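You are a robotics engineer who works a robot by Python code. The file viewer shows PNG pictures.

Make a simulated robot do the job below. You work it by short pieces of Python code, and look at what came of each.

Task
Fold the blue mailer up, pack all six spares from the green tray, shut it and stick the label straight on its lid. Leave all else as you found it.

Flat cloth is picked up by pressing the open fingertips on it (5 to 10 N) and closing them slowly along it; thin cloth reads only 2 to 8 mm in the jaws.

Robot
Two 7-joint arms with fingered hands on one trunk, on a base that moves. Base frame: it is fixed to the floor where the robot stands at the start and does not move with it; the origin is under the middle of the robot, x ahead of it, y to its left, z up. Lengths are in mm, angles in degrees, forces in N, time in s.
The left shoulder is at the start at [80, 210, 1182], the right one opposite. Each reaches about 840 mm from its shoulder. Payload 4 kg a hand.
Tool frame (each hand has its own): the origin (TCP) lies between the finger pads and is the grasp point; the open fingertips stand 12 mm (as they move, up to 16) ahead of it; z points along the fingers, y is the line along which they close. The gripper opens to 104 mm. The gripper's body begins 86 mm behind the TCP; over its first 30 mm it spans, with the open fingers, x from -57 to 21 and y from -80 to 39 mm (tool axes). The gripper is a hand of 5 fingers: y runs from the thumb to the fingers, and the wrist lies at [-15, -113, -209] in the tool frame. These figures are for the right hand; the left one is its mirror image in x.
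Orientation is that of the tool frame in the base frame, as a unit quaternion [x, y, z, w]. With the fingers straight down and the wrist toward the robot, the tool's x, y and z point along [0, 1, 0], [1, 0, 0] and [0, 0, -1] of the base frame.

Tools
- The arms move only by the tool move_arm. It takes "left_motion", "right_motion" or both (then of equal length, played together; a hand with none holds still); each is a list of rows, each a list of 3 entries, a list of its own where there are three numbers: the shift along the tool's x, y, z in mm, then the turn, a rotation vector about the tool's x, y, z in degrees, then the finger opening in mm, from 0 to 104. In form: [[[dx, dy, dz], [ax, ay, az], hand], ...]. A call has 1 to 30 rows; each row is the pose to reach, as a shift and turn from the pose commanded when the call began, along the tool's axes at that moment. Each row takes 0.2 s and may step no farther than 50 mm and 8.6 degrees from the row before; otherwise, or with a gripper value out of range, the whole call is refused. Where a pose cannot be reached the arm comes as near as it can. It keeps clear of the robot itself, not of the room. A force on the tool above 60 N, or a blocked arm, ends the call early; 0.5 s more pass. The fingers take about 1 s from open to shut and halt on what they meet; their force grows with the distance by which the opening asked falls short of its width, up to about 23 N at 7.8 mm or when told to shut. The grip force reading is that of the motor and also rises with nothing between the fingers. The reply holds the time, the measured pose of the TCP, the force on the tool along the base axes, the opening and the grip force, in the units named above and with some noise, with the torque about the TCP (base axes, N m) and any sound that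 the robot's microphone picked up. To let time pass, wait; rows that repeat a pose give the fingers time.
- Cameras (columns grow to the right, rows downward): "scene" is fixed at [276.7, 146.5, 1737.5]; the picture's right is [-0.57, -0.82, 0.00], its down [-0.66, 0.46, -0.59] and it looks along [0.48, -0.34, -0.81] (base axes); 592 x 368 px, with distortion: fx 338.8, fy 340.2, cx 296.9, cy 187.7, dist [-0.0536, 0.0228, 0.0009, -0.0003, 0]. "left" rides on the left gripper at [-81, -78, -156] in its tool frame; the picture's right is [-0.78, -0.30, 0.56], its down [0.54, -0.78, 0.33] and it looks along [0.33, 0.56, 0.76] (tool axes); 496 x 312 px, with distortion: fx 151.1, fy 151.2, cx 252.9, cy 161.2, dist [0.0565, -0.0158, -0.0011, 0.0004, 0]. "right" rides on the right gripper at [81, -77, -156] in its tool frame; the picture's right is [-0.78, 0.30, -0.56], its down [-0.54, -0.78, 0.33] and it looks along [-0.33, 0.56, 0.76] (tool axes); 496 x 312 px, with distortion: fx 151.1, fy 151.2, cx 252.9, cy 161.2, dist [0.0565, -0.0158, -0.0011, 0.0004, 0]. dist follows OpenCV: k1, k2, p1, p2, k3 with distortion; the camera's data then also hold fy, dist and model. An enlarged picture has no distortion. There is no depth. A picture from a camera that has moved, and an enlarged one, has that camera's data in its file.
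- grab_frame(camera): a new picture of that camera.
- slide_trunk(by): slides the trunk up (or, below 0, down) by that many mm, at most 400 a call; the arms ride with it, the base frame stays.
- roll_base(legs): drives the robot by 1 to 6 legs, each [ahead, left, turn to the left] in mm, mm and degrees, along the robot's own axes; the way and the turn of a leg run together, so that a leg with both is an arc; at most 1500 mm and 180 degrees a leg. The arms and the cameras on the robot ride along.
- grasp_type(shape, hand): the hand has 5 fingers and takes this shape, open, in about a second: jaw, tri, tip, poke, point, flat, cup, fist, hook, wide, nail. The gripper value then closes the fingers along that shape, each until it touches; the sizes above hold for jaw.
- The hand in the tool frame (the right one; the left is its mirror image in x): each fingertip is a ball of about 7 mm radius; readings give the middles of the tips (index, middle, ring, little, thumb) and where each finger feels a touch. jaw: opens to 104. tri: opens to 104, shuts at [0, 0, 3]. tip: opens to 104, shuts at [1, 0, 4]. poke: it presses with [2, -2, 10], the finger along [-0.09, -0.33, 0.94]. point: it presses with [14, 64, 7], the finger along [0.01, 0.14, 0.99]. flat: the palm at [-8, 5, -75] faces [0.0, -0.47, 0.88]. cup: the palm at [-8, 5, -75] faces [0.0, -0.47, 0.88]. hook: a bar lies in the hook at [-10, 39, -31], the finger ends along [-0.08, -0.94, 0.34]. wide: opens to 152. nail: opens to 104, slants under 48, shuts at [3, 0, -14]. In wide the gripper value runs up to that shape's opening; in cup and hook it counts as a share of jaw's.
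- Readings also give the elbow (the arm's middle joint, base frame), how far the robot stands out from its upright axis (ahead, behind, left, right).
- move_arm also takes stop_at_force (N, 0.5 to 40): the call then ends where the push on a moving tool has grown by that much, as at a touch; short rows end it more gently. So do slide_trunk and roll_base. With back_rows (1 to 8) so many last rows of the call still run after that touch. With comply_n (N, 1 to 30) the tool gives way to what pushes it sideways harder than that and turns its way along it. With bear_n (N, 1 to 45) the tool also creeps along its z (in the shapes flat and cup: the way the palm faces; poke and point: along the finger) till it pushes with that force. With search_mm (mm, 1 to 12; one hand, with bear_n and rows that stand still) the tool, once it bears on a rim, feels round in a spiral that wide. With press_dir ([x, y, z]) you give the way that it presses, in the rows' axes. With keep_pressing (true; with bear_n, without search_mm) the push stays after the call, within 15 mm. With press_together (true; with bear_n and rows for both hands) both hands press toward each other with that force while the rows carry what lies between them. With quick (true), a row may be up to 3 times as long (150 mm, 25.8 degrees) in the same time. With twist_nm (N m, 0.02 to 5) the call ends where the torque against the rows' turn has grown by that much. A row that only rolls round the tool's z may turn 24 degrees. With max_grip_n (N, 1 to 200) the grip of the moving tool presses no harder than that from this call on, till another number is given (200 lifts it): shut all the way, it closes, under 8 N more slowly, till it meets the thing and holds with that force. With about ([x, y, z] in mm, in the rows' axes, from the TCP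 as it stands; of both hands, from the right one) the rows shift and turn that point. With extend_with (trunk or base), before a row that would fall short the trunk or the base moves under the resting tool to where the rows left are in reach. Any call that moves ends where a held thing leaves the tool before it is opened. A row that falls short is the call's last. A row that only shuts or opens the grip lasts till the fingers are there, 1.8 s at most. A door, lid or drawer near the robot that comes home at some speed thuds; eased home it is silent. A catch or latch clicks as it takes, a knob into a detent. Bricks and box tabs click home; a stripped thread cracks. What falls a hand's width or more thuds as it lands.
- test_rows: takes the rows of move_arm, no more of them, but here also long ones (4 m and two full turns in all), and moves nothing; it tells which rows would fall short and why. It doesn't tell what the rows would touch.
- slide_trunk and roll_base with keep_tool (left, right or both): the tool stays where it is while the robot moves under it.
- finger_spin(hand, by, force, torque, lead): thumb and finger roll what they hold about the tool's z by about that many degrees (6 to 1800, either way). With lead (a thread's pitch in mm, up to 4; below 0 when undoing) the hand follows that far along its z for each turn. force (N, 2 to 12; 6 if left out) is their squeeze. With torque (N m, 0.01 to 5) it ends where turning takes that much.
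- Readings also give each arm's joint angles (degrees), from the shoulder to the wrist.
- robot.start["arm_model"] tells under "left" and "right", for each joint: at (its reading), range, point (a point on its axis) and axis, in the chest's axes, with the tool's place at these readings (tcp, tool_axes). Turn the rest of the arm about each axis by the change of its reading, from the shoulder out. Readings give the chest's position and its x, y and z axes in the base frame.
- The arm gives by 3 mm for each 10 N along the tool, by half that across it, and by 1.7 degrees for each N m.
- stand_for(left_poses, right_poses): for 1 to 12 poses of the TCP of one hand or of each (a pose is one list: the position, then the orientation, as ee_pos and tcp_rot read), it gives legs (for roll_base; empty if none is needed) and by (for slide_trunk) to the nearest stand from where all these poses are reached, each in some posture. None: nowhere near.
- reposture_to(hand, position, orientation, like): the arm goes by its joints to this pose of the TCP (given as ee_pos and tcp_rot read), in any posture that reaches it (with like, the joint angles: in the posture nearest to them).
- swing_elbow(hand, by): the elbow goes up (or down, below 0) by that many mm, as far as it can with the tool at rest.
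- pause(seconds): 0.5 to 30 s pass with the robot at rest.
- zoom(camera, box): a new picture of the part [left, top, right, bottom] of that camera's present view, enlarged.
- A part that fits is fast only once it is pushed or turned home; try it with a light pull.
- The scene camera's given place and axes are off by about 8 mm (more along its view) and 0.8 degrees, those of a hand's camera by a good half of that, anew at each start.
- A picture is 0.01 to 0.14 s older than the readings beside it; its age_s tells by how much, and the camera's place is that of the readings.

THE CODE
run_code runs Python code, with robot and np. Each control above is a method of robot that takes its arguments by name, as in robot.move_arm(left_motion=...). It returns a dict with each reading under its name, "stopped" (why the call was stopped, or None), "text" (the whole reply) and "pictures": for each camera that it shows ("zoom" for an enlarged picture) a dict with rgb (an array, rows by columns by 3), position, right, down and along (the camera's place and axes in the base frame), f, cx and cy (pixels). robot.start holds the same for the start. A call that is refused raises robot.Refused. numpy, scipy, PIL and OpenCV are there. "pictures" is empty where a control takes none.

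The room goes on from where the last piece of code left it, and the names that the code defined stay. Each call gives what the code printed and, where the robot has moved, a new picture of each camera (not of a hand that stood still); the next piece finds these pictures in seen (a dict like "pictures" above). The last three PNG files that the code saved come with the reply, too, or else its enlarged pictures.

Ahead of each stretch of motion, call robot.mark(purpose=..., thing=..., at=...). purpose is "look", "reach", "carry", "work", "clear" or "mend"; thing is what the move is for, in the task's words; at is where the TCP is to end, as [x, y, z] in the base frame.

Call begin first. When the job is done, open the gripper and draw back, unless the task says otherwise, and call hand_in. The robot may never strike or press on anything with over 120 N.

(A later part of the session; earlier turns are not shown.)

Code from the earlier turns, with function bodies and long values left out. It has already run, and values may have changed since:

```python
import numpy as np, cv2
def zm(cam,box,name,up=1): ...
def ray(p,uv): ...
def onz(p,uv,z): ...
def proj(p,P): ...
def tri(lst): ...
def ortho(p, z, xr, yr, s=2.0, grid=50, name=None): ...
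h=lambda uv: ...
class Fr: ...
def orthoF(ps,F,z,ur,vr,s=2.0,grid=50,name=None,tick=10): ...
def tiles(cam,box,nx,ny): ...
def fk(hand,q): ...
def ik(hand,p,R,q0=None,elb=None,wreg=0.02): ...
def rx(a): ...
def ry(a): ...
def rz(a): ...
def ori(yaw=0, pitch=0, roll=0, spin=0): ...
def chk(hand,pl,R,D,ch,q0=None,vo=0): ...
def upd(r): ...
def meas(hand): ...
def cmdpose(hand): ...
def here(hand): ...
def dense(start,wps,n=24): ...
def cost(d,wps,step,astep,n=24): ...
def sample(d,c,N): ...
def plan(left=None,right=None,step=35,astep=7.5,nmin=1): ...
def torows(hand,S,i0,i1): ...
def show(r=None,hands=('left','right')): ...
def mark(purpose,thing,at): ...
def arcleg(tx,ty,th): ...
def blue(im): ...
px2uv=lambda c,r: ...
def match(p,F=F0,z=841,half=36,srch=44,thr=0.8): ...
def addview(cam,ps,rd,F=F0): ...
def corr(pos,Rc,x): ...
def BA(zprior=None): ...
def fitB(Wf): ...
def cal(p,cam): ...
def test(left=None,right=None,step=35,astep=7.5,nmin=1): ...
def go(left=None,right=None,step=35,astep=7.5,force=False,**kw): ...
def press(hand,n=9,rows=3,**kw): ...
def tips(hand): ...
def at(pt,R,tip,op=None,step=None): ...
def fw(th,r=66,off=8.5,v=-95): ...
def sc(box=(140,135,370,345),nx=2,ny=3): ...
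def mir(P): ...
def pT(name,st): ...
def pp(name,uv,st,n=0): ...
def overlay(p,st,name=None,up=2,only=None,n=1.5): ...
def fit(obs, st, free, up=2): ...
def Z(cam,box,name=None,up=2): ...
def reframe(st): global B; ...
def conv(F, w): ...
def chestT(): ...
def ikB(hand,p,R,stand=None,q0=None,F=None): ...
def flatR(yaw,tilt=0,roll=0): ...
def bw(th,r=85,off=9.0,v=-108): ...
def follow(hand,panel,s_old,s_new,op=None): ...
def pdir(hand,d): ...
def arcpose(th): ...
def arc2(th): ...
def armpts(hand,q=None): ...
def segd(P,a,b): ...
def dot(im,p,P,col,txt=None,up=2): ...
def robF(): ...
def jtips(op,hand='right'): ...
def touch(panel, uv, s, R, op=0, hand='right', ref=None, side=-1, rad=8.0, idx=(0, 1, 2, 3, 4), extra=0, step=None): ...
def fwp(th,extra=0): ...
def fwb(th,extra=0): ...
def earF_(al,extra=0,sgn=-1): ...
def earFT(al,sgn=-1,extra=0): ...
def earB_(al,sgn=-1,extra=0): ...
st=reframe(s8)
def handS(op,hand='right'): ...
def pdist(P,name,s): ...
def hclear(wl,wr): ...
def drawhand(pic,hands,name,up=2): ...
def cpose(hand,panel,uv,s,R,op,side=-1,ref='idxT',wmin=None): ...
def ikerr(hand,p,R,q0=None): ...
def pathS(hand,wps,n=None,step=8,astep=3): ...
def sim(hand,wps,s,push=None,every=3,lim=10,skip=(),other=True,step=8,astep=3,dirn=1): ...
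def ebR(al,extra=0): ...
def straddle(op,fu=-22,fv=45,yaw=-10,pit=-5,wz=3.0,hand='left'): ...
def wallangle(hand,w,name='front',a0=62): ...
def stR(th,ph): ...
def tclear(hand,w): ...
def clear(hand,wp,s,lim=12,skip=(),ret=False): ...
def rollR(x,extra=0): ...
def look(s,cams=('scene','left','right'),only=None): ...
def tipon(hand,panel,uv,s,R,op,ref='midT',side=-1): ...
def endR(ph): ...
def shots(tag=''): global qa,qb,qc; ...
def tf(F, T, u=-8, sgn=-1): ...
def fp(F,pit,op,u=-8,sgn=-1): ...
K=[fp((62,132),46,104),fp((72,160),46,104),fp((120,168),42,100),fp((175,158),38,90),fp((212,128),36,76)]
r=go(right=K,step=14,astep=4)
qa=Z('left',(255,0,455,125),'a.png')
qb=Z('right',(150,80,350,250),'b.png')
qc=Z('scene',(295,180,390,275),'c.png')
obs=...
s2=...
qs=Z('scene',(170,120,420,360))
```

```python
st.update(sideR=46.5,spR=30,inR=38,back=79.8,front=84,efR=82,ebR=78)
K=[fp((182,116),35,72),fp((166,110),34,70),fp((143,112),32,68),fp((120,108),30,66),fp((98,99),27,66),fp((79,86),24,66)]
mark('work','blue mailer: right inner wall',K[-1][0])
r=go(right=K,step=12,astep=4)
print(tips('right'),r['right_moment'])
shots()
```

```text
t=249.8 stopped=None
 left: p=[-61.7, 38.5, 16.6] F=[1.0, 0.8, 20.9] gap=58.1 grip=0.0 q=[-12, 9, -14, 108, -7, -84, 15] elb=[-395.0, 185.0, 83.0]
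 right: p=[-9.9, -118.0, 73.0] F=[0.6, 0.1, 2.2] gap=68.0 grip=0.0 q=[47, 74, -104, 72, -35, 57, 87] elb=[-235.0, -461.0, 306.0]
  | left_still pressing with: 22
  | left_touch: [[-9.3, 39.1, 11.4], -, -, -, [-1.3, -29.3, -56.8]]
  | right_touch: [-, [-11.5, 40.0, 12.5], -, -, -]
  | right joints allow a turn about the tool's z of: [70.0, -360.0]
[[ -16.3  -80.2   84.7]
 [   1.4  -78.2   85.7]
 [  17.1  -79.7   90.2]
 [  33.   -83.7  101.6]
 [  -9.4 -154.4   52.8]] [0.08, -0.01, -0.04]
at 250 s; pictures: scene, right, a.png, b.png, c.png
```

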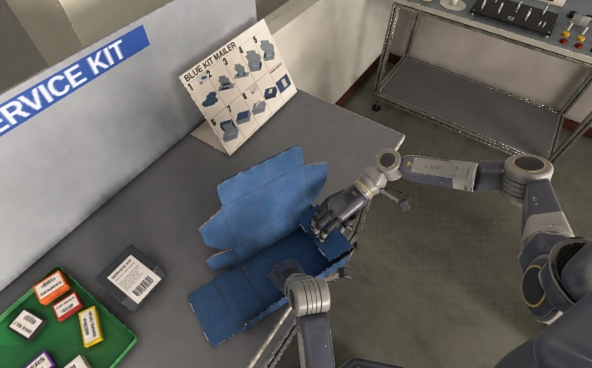

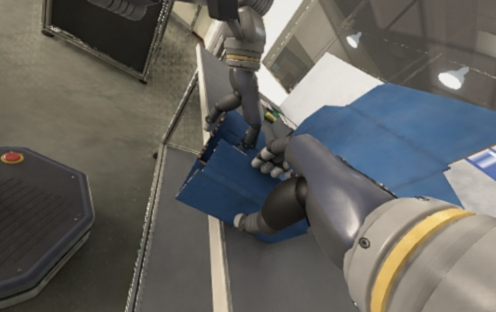

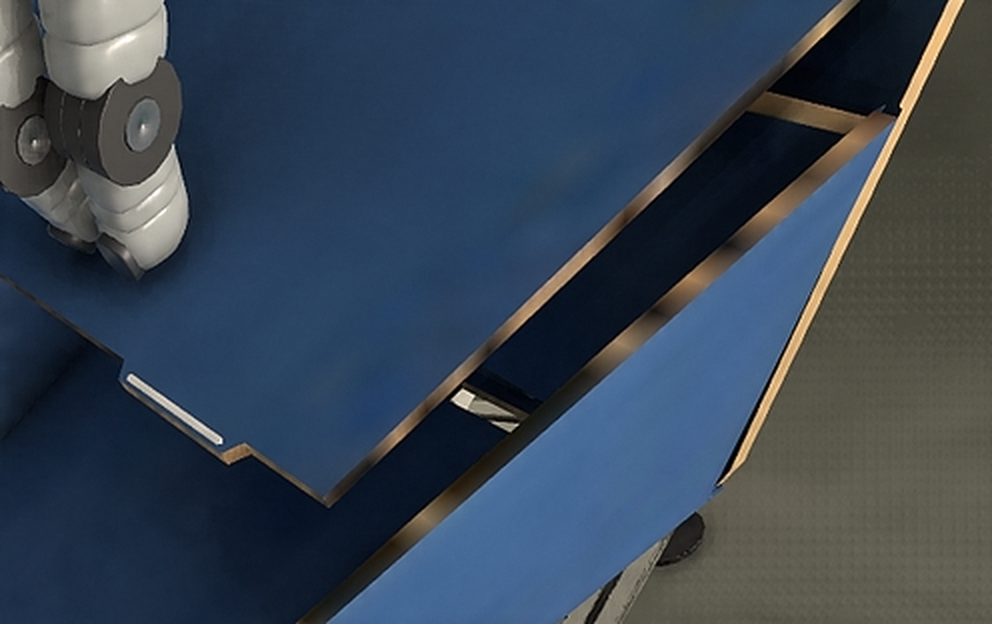

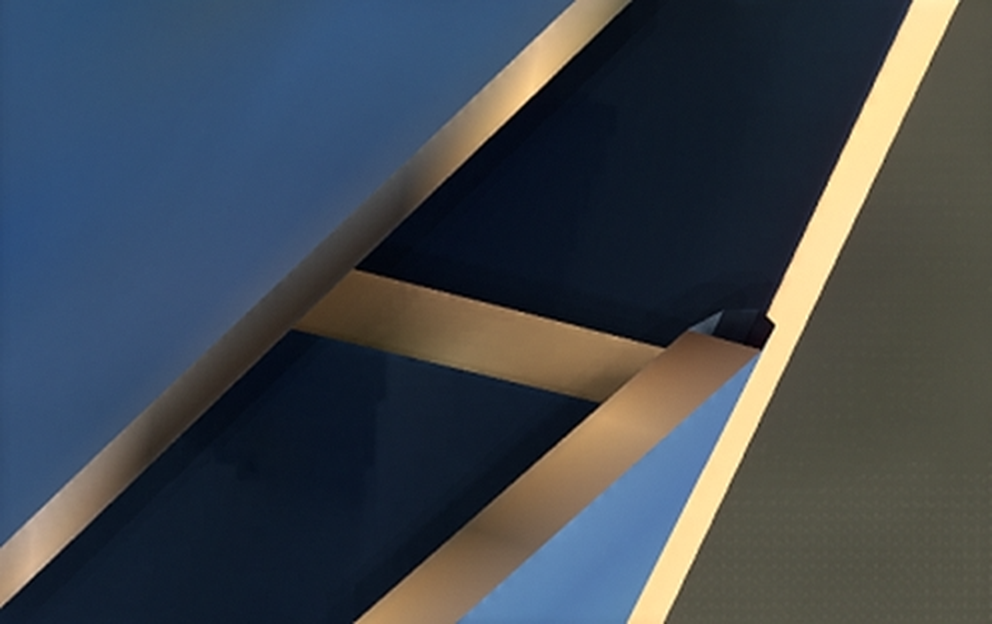

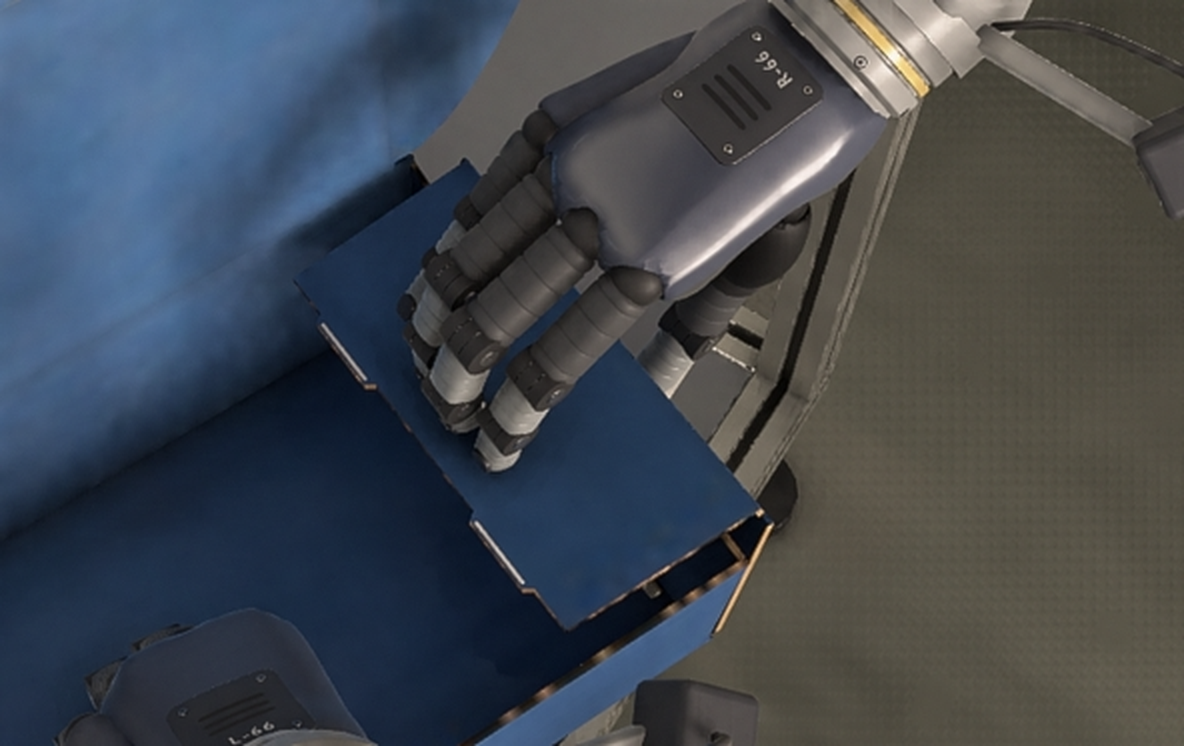

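```python
st.update(sideR=84,spR=45,inR=55,efR=86,ebR=85,front=84)
p0,R0,_=here('left')
for pit in (15,25,35):
    for yaw in (0,-20):
        print(pit,yaw,ikB('left',np.array([105,55,262.]),ori(yaw,pit)),'|',ikB('left',np.array([45,55,262.]),ori(yaw,pit)))
Rl=ori(-10,25)
def lf(u,w,v=50,R=None,op=104):
    R=Rl if R is None else R
    return (np.array([u,v,w])-R@jtips(op,'left')[1],R,op)
wpL=[(p0+[-12,2,10],R0,84),(p0+[-18,3,70],R0,100),(np.array([-40,48,200.]),ori(-10,12),104),lf(100,322),lf(150,324),lf(162,300),lf(158,282)]
sim('left',wpL,dict(st,front=79),lim=20,every=4)
wpP=[lf(140,283),lf(110,286),lf(86,287)]
s_=sim('left',wpL+wpP,dict(st,front=79),push=('back','tuck'),lim=3,every=3,skip=('base','table','front'))
print(test(left=wpL+wpP)[1])
```

```text
15 0 err 0/0 mg 25 q [-32, 53, 20, 93, -25, -90, -1] wristC [440, 98, 52] elbC [268, 84, -194] | err 0/0 mg 25 q [-52, 55, 40, 107, -38, -90, -13] wristC [380, 98, 52] elbC [213, 16, -185]
15 -20 err 0/0 mg 28 q [13, 56, -30, 93, 26, -87, 10] wristC [455, 153, 52] elbC [308, 272, -182] | err 0/0 mg 35 q [35, 70, -62, 107, 44, -80, 36] wristC [395, 154, 52] elbC [295, 387, -109]
25 0 err 0/0 mg 32 q [-18, 43, -1, 100, -16, -83, 12] wristC [412, 98, 21] elbC [259, 153, -232] | err 0/0 mg 27 q [-31, 38, 11, 113, -23, -88, 6] wristC [352, 98, 21] elbC [220, 120, -248]
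25 -20 err 0/0 mg 35 q [2, 44, -13, 100, 16, -80, 0] wristC [429, 163, 21] elbC [272, 223, -229] | err 0/0 mg 28 q [8, 39, -21, 113, 16, -87, 6] wristC [369, 163, 21] elbC [251, 243, -243]
35 0 err 0/0 mg 42 q [-12, 35, -9, 105, -18, -72, 18] wristC [391, 98, -14] elbC [232, 180, -256] | err 0/0 mg 30 q [-17, 28, -8, 117, -22, -78, 17] wristC [331, 98, -14] elbC [198, 176, -273]
35 -20 err 0/0 mg 42 q [0, 35, -9, 105, 15, -68, -5] wristC [408, 170, -14] elbC [235, 213, -256] | err 0/0 mg 29 q [0, 28, -10, 118, 13, -74, -3] wristC [348, 170, -14] elbC [202, 214, -273]
0 [-68, 40, 15] 71  {'base': (-1.4, 'midT', [-25.0, 43.0]), 'front': (-1.1, 'thb1', [-156.0, 41.0]), 'table': (1.6, 'midT')} 
4 [-76, 41, 44] 90  {'front': (18.7, 'thb2', [-156.0, 46.0])} 
8 [-80, 41, 76] 99  {} 
12 [-71, 43, 106] 101  {} 
16 [-61, 45, 136] 102  {} 
20 [-51, 46, 166] 103  {} 
24 [-41, 48, 196] 104  {} 
28 [-22, 48, 221] 104  {} 
32 [-2, 48, 246] 104  {} 
36 [18, 49, 270] 104  {} 
40 [39, 49, 295] 104  {} 
44 [68, 49, 302] 104  {'tuck': (19.8, 'midT', [385.0, 50.0])} 
48 [96, 49, 298] 104  {'tuck': (13.6, 'idxT', [385.0, 33.0])} 
52 [103, 49, 268] 104  {'tuck': (0.1, 'idx2', [385.0, 34.0])} 
53 [102, 49, 261] 104  {'tuck': (-5.5, 'idx1', [385.0, 35.0])} 
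0 [-68, 40, 15] 71 80 {} 
3 [-76, 41, 36] 88 80 {} 
6 [-78, 41, 60] 95 80 {} 
9 [-79, 42, 84] 100 80 {} 
12 [-71, 43, 106] 101 80 {} 
15 [-64, 44, 129] 102 80 {} 
18 [-56, 45, 151] 102 80 {} 
21 [-49, 47, 174] 103 80 {} 
24 [-41, 48, 197] 104 80 {} 
27 [-27, 48, 216] 104 80 {} 
30 [-12, 48, 234] 104 80 {} 
33 [3, 48, 252] 104 80 {} 
36 [19, 49, 271] 104 80 {} 
39 [34, 49, 289] 104 80 {} 
42 [52, 49, 301] 104 80 {} 
45 [76, 49, 302] 104 80 {} 
48 [97, 49, 297] 104 80 {} 
51 [105, 49, 276] 104 80 {} 
54 [93, 49, 261] 104 84 {'tuck': (1.1, 'idx1', [385.0, 35.0])} 
57 [69, 49, 263] 104 88 {'tuck': (0.0, 'idx1', [385.0, 35.0])} 
60 [46, 49, 265] 104 92 {'tuck': (0.3, 'idx1', [385.0, 35.0])} 
62 [30, 49, 266] 104 95 {'tuck': (0.4, 'idx1', [385.0, 35.0])} 
16 rows: every row is in reach
at 250 s; pictures: scene
```

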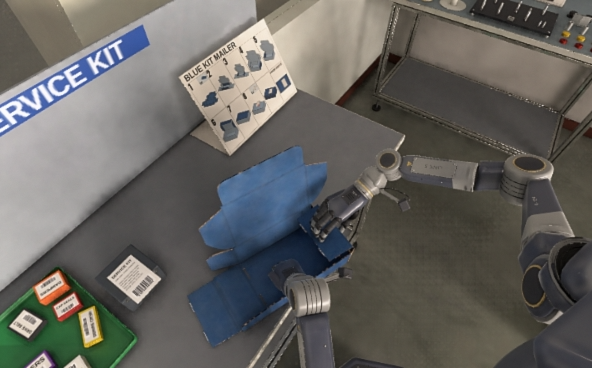

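```python
wpL=[(p0+[-12,2,10],R0,84),(p0+[-18,3,70],R0,100),(np.array([-40,48,200.]),ori(-10,12),104),lf(100,324),lf(152,328),lf(168,308),lf(166,289)]
wpP=[lf(138,288),lf(109,289)]
mark('reach','blue mailer: lid edge, to stand the back wall up',wpL[-1][0])
r=go(left=wpL,step=28,astep=6)
if not r['stopped']:
    mark('work','blue mailer: back wall upright',wpP[-1][0])
    r=go(left=wpP,step=10,hold=1)
qs=Z('scene',(170,120,420,360)); overlay(qs,dict(st,back=91,front=79),'s.png'); qc=Z('scene',(290,185,375,275),'c.png');  qb=Z('right',(150,80,350,250),'b.png')
```

```text
t=253.7 stopped=None
 left: p=[117.8, 45.5, 254.8] F=[-0.2, -0.8, 0.2] gap=103.0 grip=0.0 q=[-8, 45, -8, 97, -1, -83, 7] elb=[-219.0, 157.0, 159.0]
 right: p=[-8.2, -117.7, 72.5] F=[0.2, 0.1, 2.2] gap=67.3 grip=0.1 q=[47, 74, -104, 73, -35, 56, 87] elb=[-237.0, -463.0, 307.0]
  | right_touch: [-, [-11.1, 38.9, 13.0], -, -, -]
  | left joints allow a turn about the tool's z of: [190.0, -170.0]
t=255.9 stopped=None
 left: p=[52.7, 50.2, 266.4] F=[-0.4, -0.5, -0.7] gap=103.4 grip=0.0 q=[-9, 39, -9, 113, -3, -91, 8] elb=[-248.0, 158.0, 136.0]
 right: p=[-8.6, -117.7, 72.1] F=[0.2, 0.3, 1.1] gap=67.3 grip=0.0 q=[47, 74, -104, 73, -35, 56, 87] elb=[-237.0, -463.0, 307.0]
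  | right_touch: [-, [-11.0, 40.0, 13.2], -, -, -]
  | left joints allow a turn about the tool's z of: [220.0, -190.0]
at 256 s; pictures: scene, left, s.png, c.png, b.png
```

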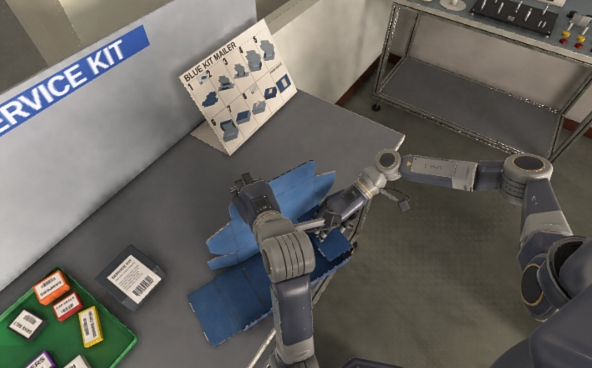

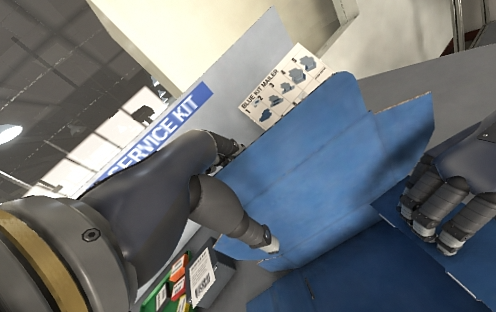

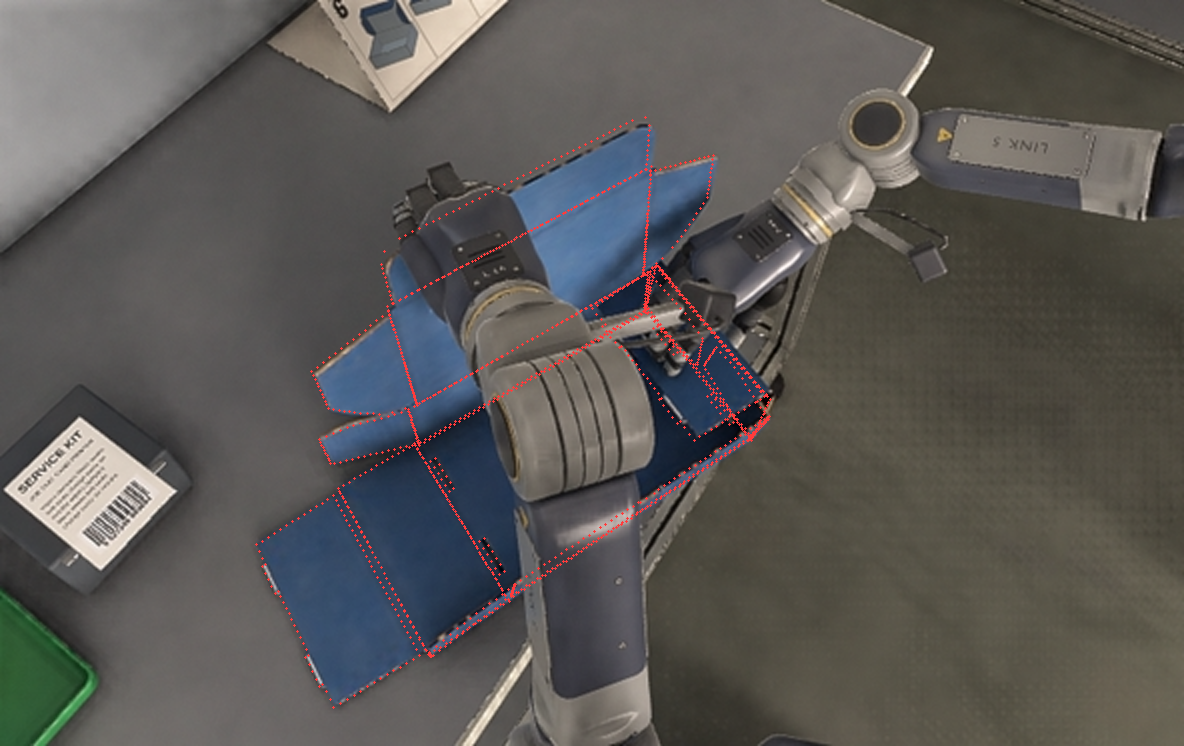

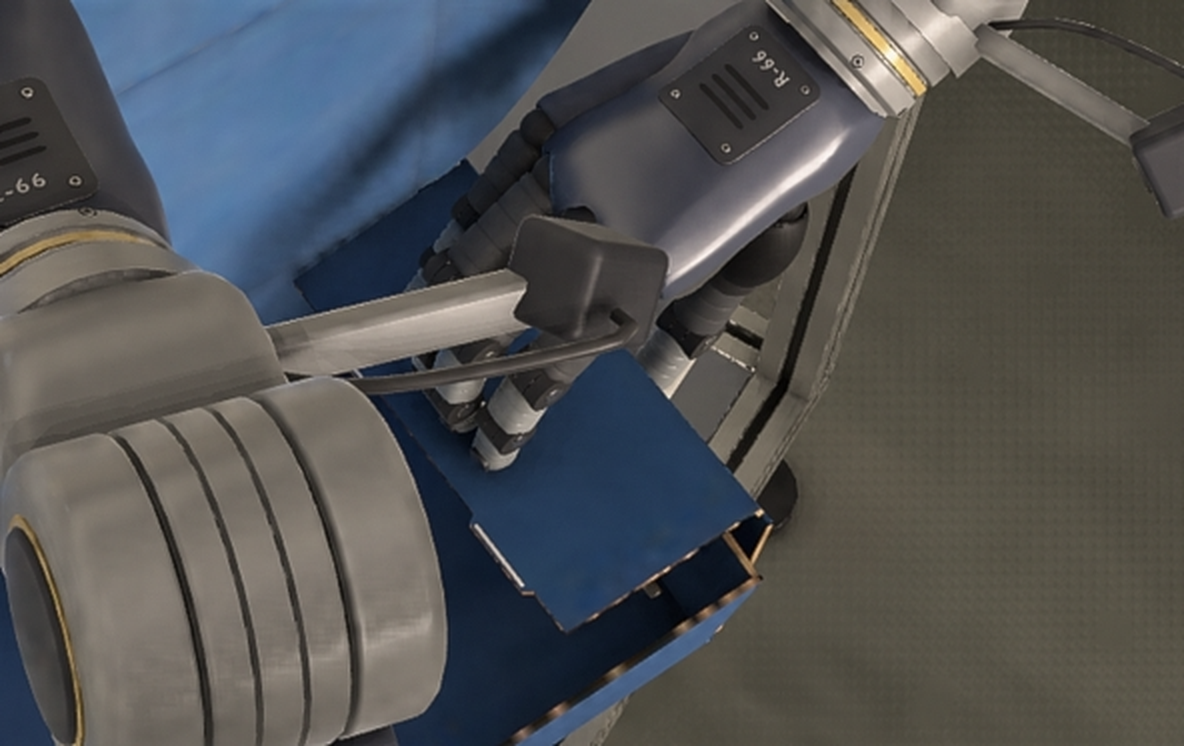

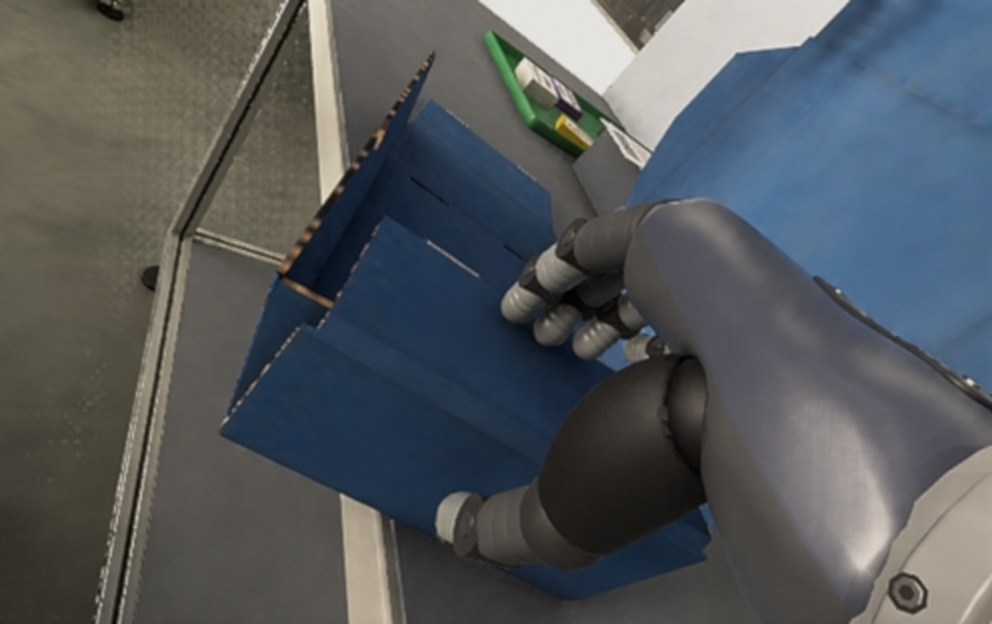

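```python
K=[fp((73,82),23,66),fp((75,72),20,66),fp((78,61),16,66)]
pl,Rl_,ol=here('left')
mark('work','blue mailer: right inner wall',K[-1][0])
r=go(right=K,left=[(pl+[5,0,0],Rl_,ol)],step=6,astep=3,hold=2)
print(tips('right'),r['right_moment'])
qs=Z('scene',(170,120,420,360)); overlay(qs,dict(st,back=90,front=79,sideR=90,spR=45,inR=78),'s.png'); qc=Z('scene',(290,185,375,275),'c.png');  qb=Z('right',(150,80,350,250),'b.png')
```

```text
t=257.6 stopped=None
 left: p=[56.4, 49.4, 267.8] F=[0.3, 0.0, 0.6] gap=101.4 grip=0.0 q=[-9, 40, -9, 112, -3, -90, 8] elb=[-246.0, 160.0, 140.0]
 right: p=[-7.5, -116.6, 53.0] F=[-0.6, 0.8, 1.5] gap=69.3 grip=0.0 q=[44, 78, -108, 74, -39, 52, 93] elb=[-220.0, -454.0, 326.0]
  | left_mean force: [0.29, 0.12, 0.14]
  | right_mean force: [0.08, 0.64, 1.95]
  | right_touch: [[5.9, 35.9, 8.8], [-11.4, 35.6, 7.7], -, -, -]
  | left joints allow a turn about the tool's z of: [210.0, -190.0]
  | right joints allow a turn about the tool's z of: [110.0, -360.0]
[[ -13.5  -77.    58.5]
 [   3.6  -77.    60.2]
 [  19.8  -76.4   64.5]
 [  35.8  -78.8   76.3]
 [  -7.2 -155.4   38.1]] [0.04, -0.02, 0.04]
at 258 s; pictures: scene, right, left, s.png, c.png, b.png
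```

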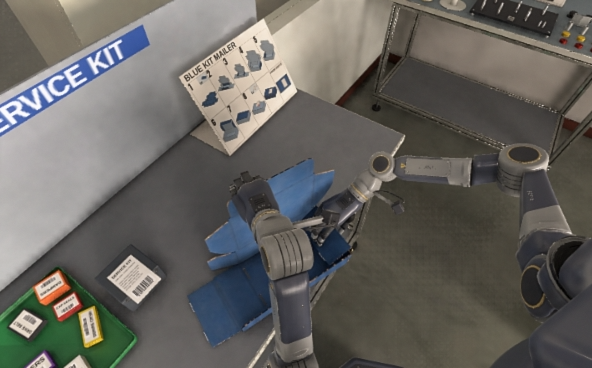

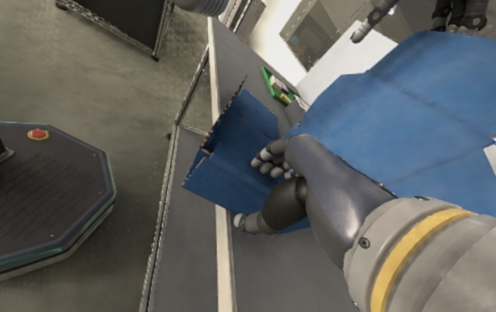

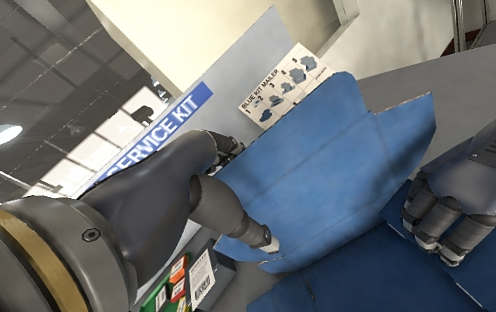

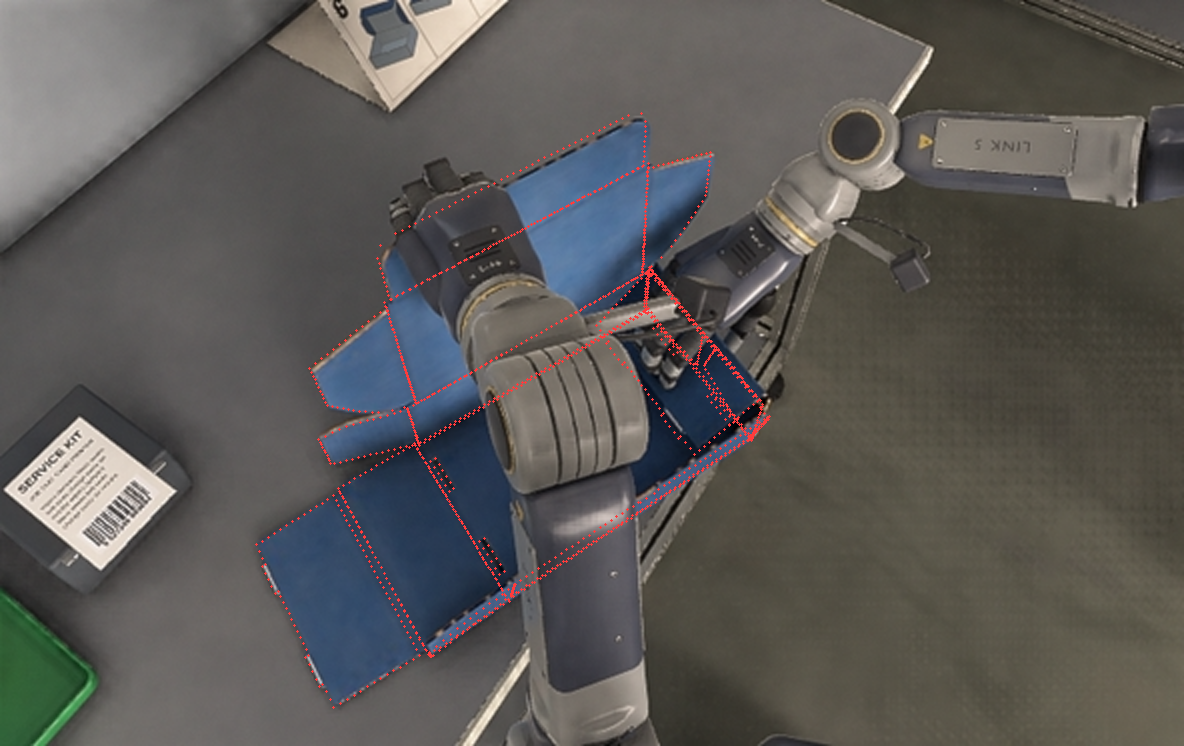

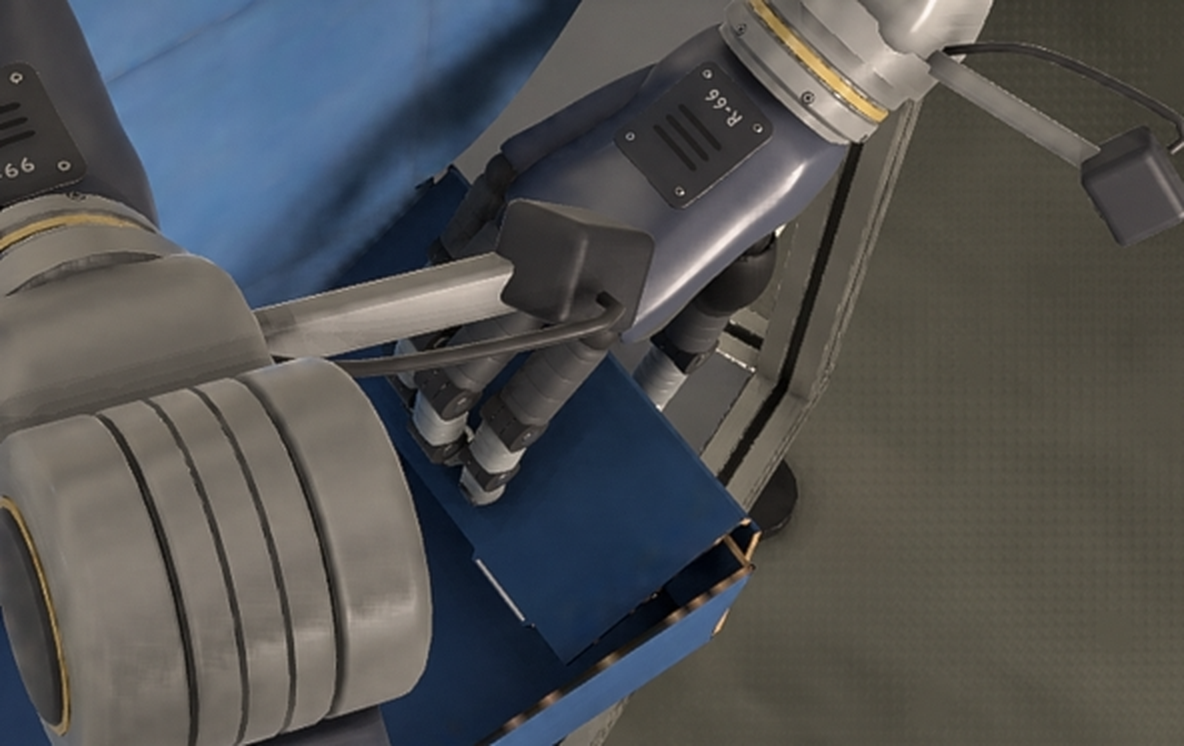

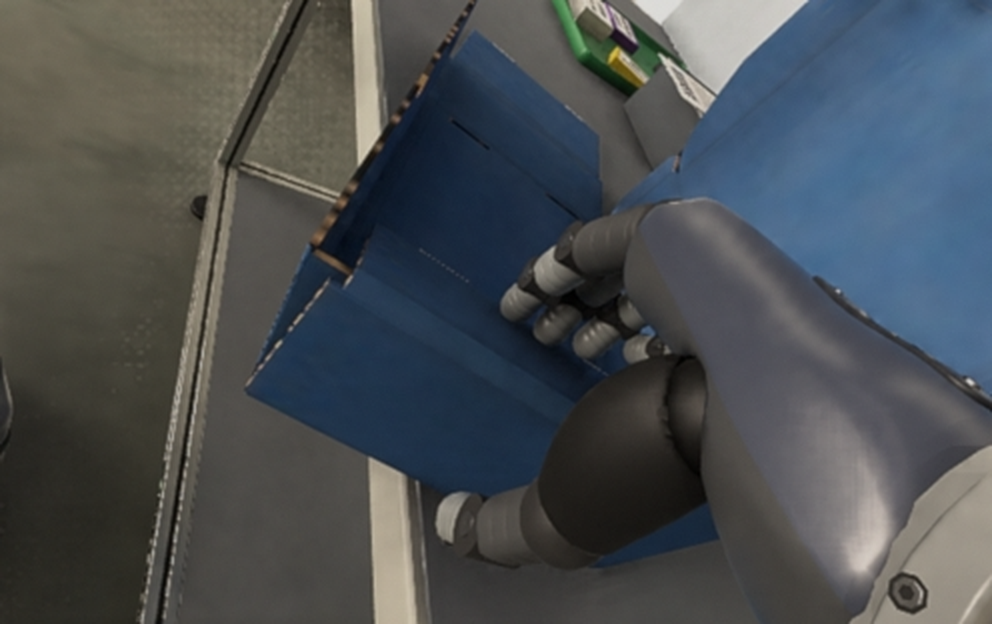

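```python
K=[fp((79,52),13,58),fp((84,44),10,46)]
mark('work','blue mailer: right inner wall',K[-1][0])
r=go(right=K,step=4,astep=2,hold=2,stop_at_force=6)
print(tips('right'),r['right_moment'],here('right')[0])
qc=Z('scene',(290,185,375,275),'c.png');  qb=Z('right',(150,80,350,250),'b.png'); qa=Z('scene',(335,235,365,262),'a.png')
```

```text
t=259.9 stopped=None
 left: p=[56.5, 49.3, 267.7] F=[-0.3, 0.7, -0.5] gap=101.4 grip=0.0 q=[-9, 40, -9, 112, -3, -90, 8] elb=[-246.0, 160.0, 140.0]
 right: p=[-11.5, -114.8, 45.1] F=[1.0, 1.7, 0.5] gap=42.7 grip=0.8 q=[42, 82, -111, 77, -42, 47, 98] elb=[-207.0, -447.0, 348.0]
  | left_mean force: [-0.05, 0.0, 0.05]
  | right_mean force: [0.25, 0.85, 0.56]
  | right_touch: [[5.8, 24.0, 9.0], [-11.2, 22.5, 6.6], -, -, [-0.3, -22.2, 4.3]]
  | right joints allow a turn about the tool's z of: [230.0, -360.0]
[[ -16.5  -85.8   46.2]
 [  -1.   -86.6   45.7]
 [  15.5  -87.1   50. ]
 [  31.6  -92.7   61.1]
 [ -11.7 -143.1   37.4]] [0.02, -0.01, -0.02] [ -11.64565394 -115.02481107   44.99715871]
at 260 s; pictures: scene, right, c.png, b.png, a.png
```

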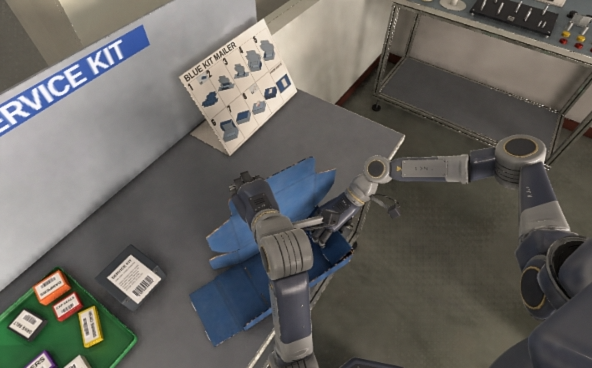

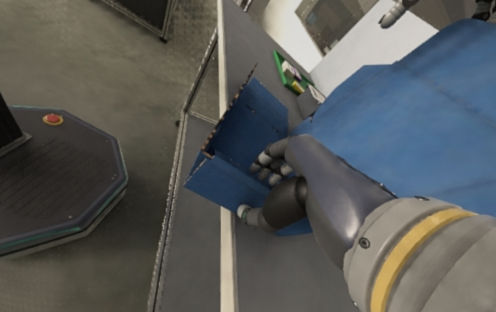

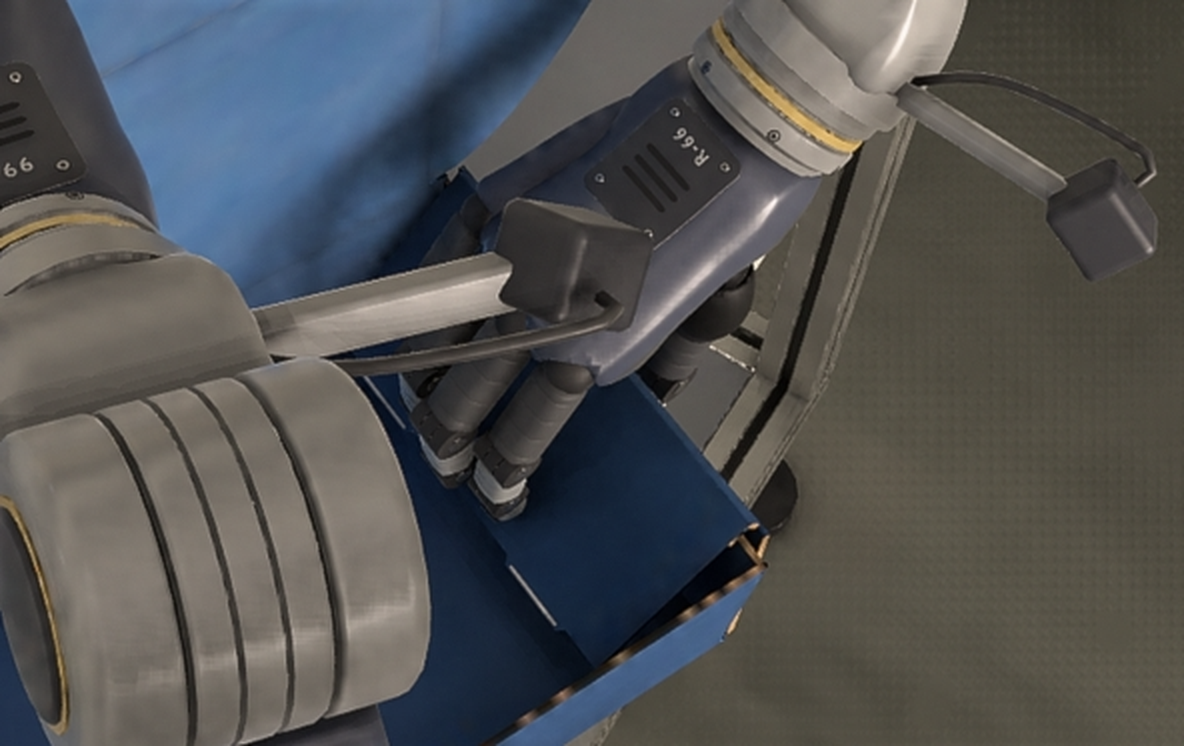

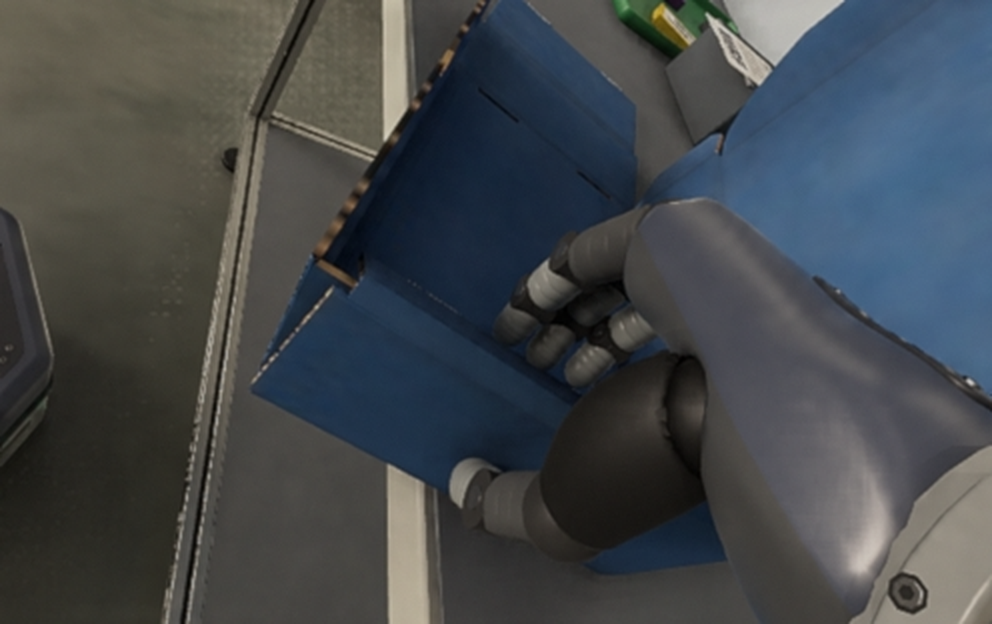

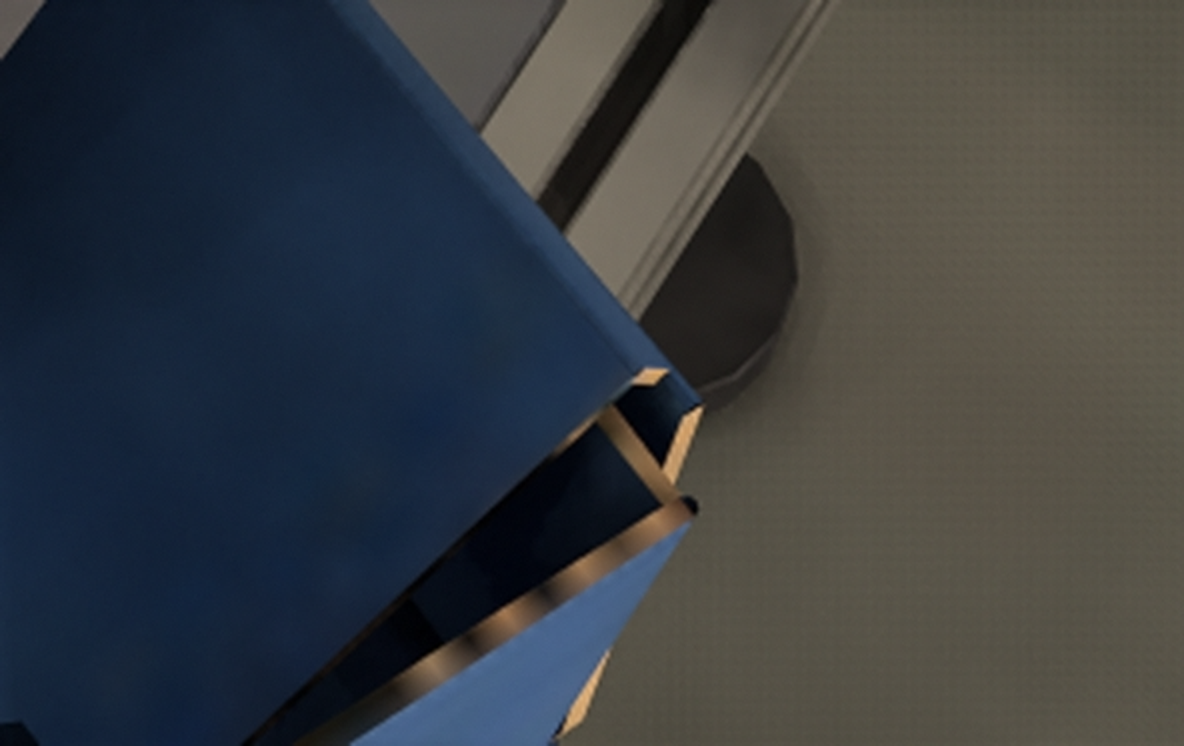

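```python
qs=Z('scene',(170,120,420,360),'s.png')
obs=[(qc,(509,566),'inR',(-30,-285.5)),(qc,(553,628),'inR',(-56,-285.5)),(qc,(405,430),'inR',(30,-285.5)),(qa,(695,412),'sideR',(-82.7,-203.5)),(qa,(640,378),'spR',(-79,-209.5)),(qa,(688,510),'front',(-156.4,-125)),(qa,(562,738),'sideR',(-82.7,-128.5)),
 (qb,(253,388),'sideR',(-82.7,-128.5)),(qb,(335,287),'sideR',(-82.7,-203.5)),(qb,(316,258),'front',(-156.4,-125)),(qc,(464,168),'sideR',(82.7,-203.5)),(qb,(636,105),'inL',(76,282.7)),(qb,(480,88),'base',(-60,121.7)),(qb,(518,122),'base',(-26.5,121.7))]
s2=fit(obs,dict(st,sideR=86,spR=60,inR=80,front=82,back=90),['u','v','yaw','sideR','spR','inR','front'])
overlay(qc,s2,'c.png'); overlay(qs,s2,'s.png')
```

```text
{'u': -1.1, 'v': -4.4, 'yaw': -0.5, 'sideR': 86.1, 'spR': 50.7, 'inR': 86.7, 'front': 82.4} res [0.5 0.6 0.1 1.1 0.6 1.3 2.8 1.9 2.5 0.9 1.  2.2 2.4 1.1]
at 260 s; pictures: c.png, s.png
```

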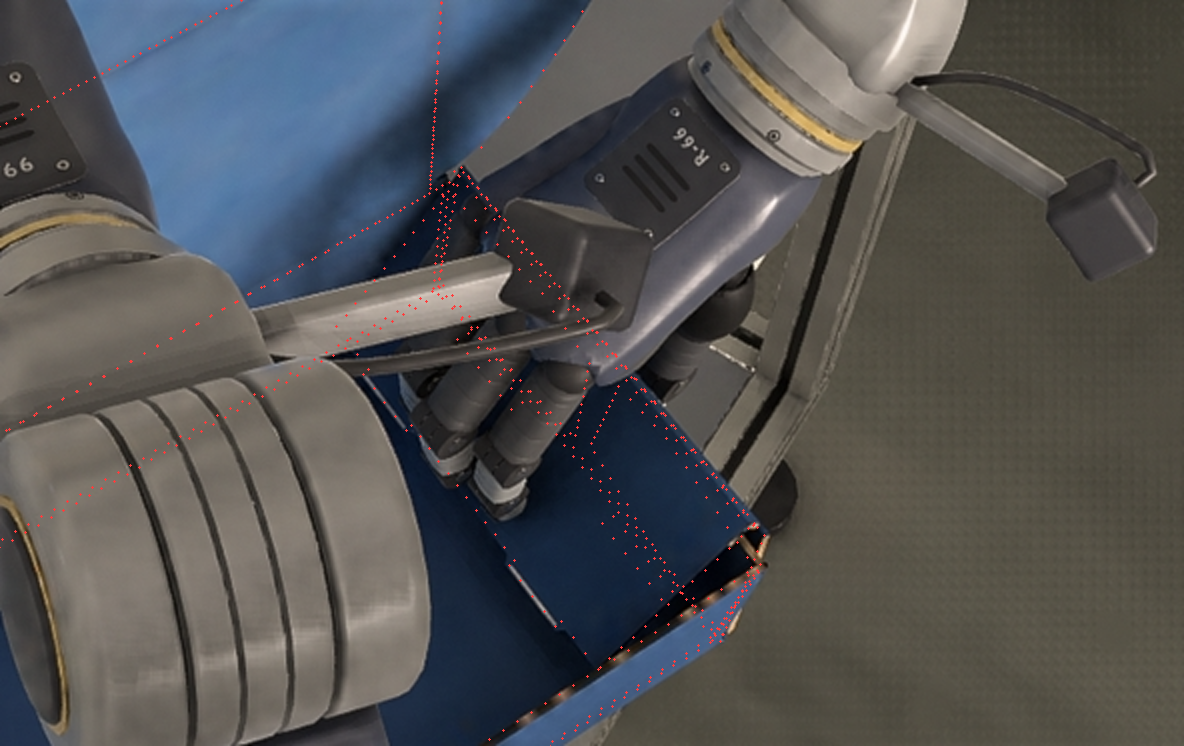

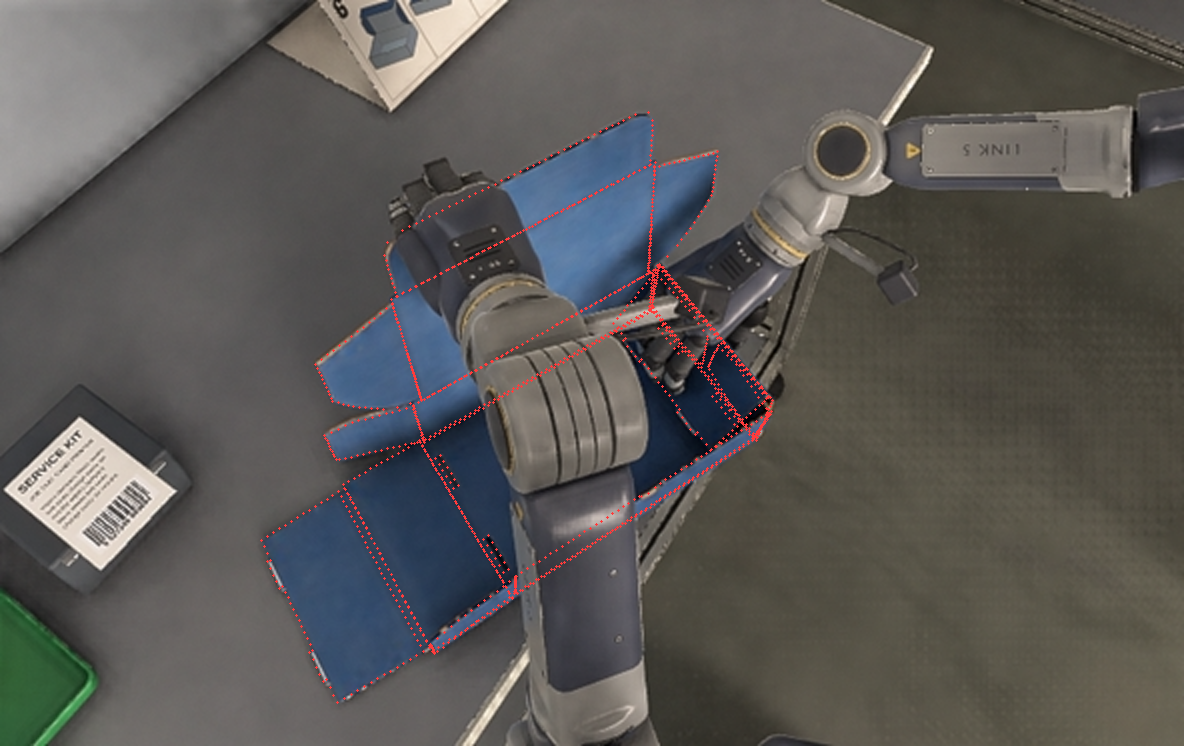

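```python
st=reframe(s2)
K=[tf((89,37),(138.5,34),u=-10),tf((98,31),(138,32),u=-10)]
for w in K: print(w[0].round(1),round(w[2]),np.degrees(np.arcsin(w[1][2,1])).round(1))
mark('work','blue mailer: right inner wall',K[-1][0])
r=go(right=K,step=3,astep=2,hold=2,stop_at_force=10)
print(tips('right'),r['right_moment'],here('right')[0])
qc=Z('scene',(290,185,375,275),'c.png');  qb=Z('right',(150,80,350,250),'b.png'); qa=Z('scene',(335,235,365,262),'a.png')
```

```text
[ -10.  -113.5   38.9] 35 5.0
[ -10.  -117.5   34.9] 25 0.3
t=261.8 stopped=None
 left: p=[57.2, 54.8, 267.6] F=[0.5, -0.1, 0.8] gap=101.4 grip=0.1 q=[-9, 40, -9, 112, -3, -90, 8] elb=[-246.0, 162.0, 140.0]
 right: p=[-7.4, -115.5, 35.6] F=[0.6, 1.3, 1.7] gap=20.6 grip=2.3 q=[36, 88, -117, 78, -46, 44, 107] elb=[-180.0, -425.0, 379.0]
  | left_mean force: [0.28, 0.08, -0.31]
  | right_mean force: [-0.02, -0.53, 1.86]
  | right_touch: [-, [-11.8, 12.1, 5.2], -, -, -]
  | right joints allow a turn about the tool's z of: [40.0, -340.0]
[[ -12.6  -98.7   32.7]
 [   3.7  -99.9   32.3]
 [  19.1  -92.8   35.1]
 [  33.8  -98.7   47.4]
 [  -7.2 -130.7   32.4]] [0.03, 0.0, 0.0] [  -7.48500616 -115.70271587   35.09056943]
at 262 s; pictures: scene, right, c.png, b.png, a.png
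```

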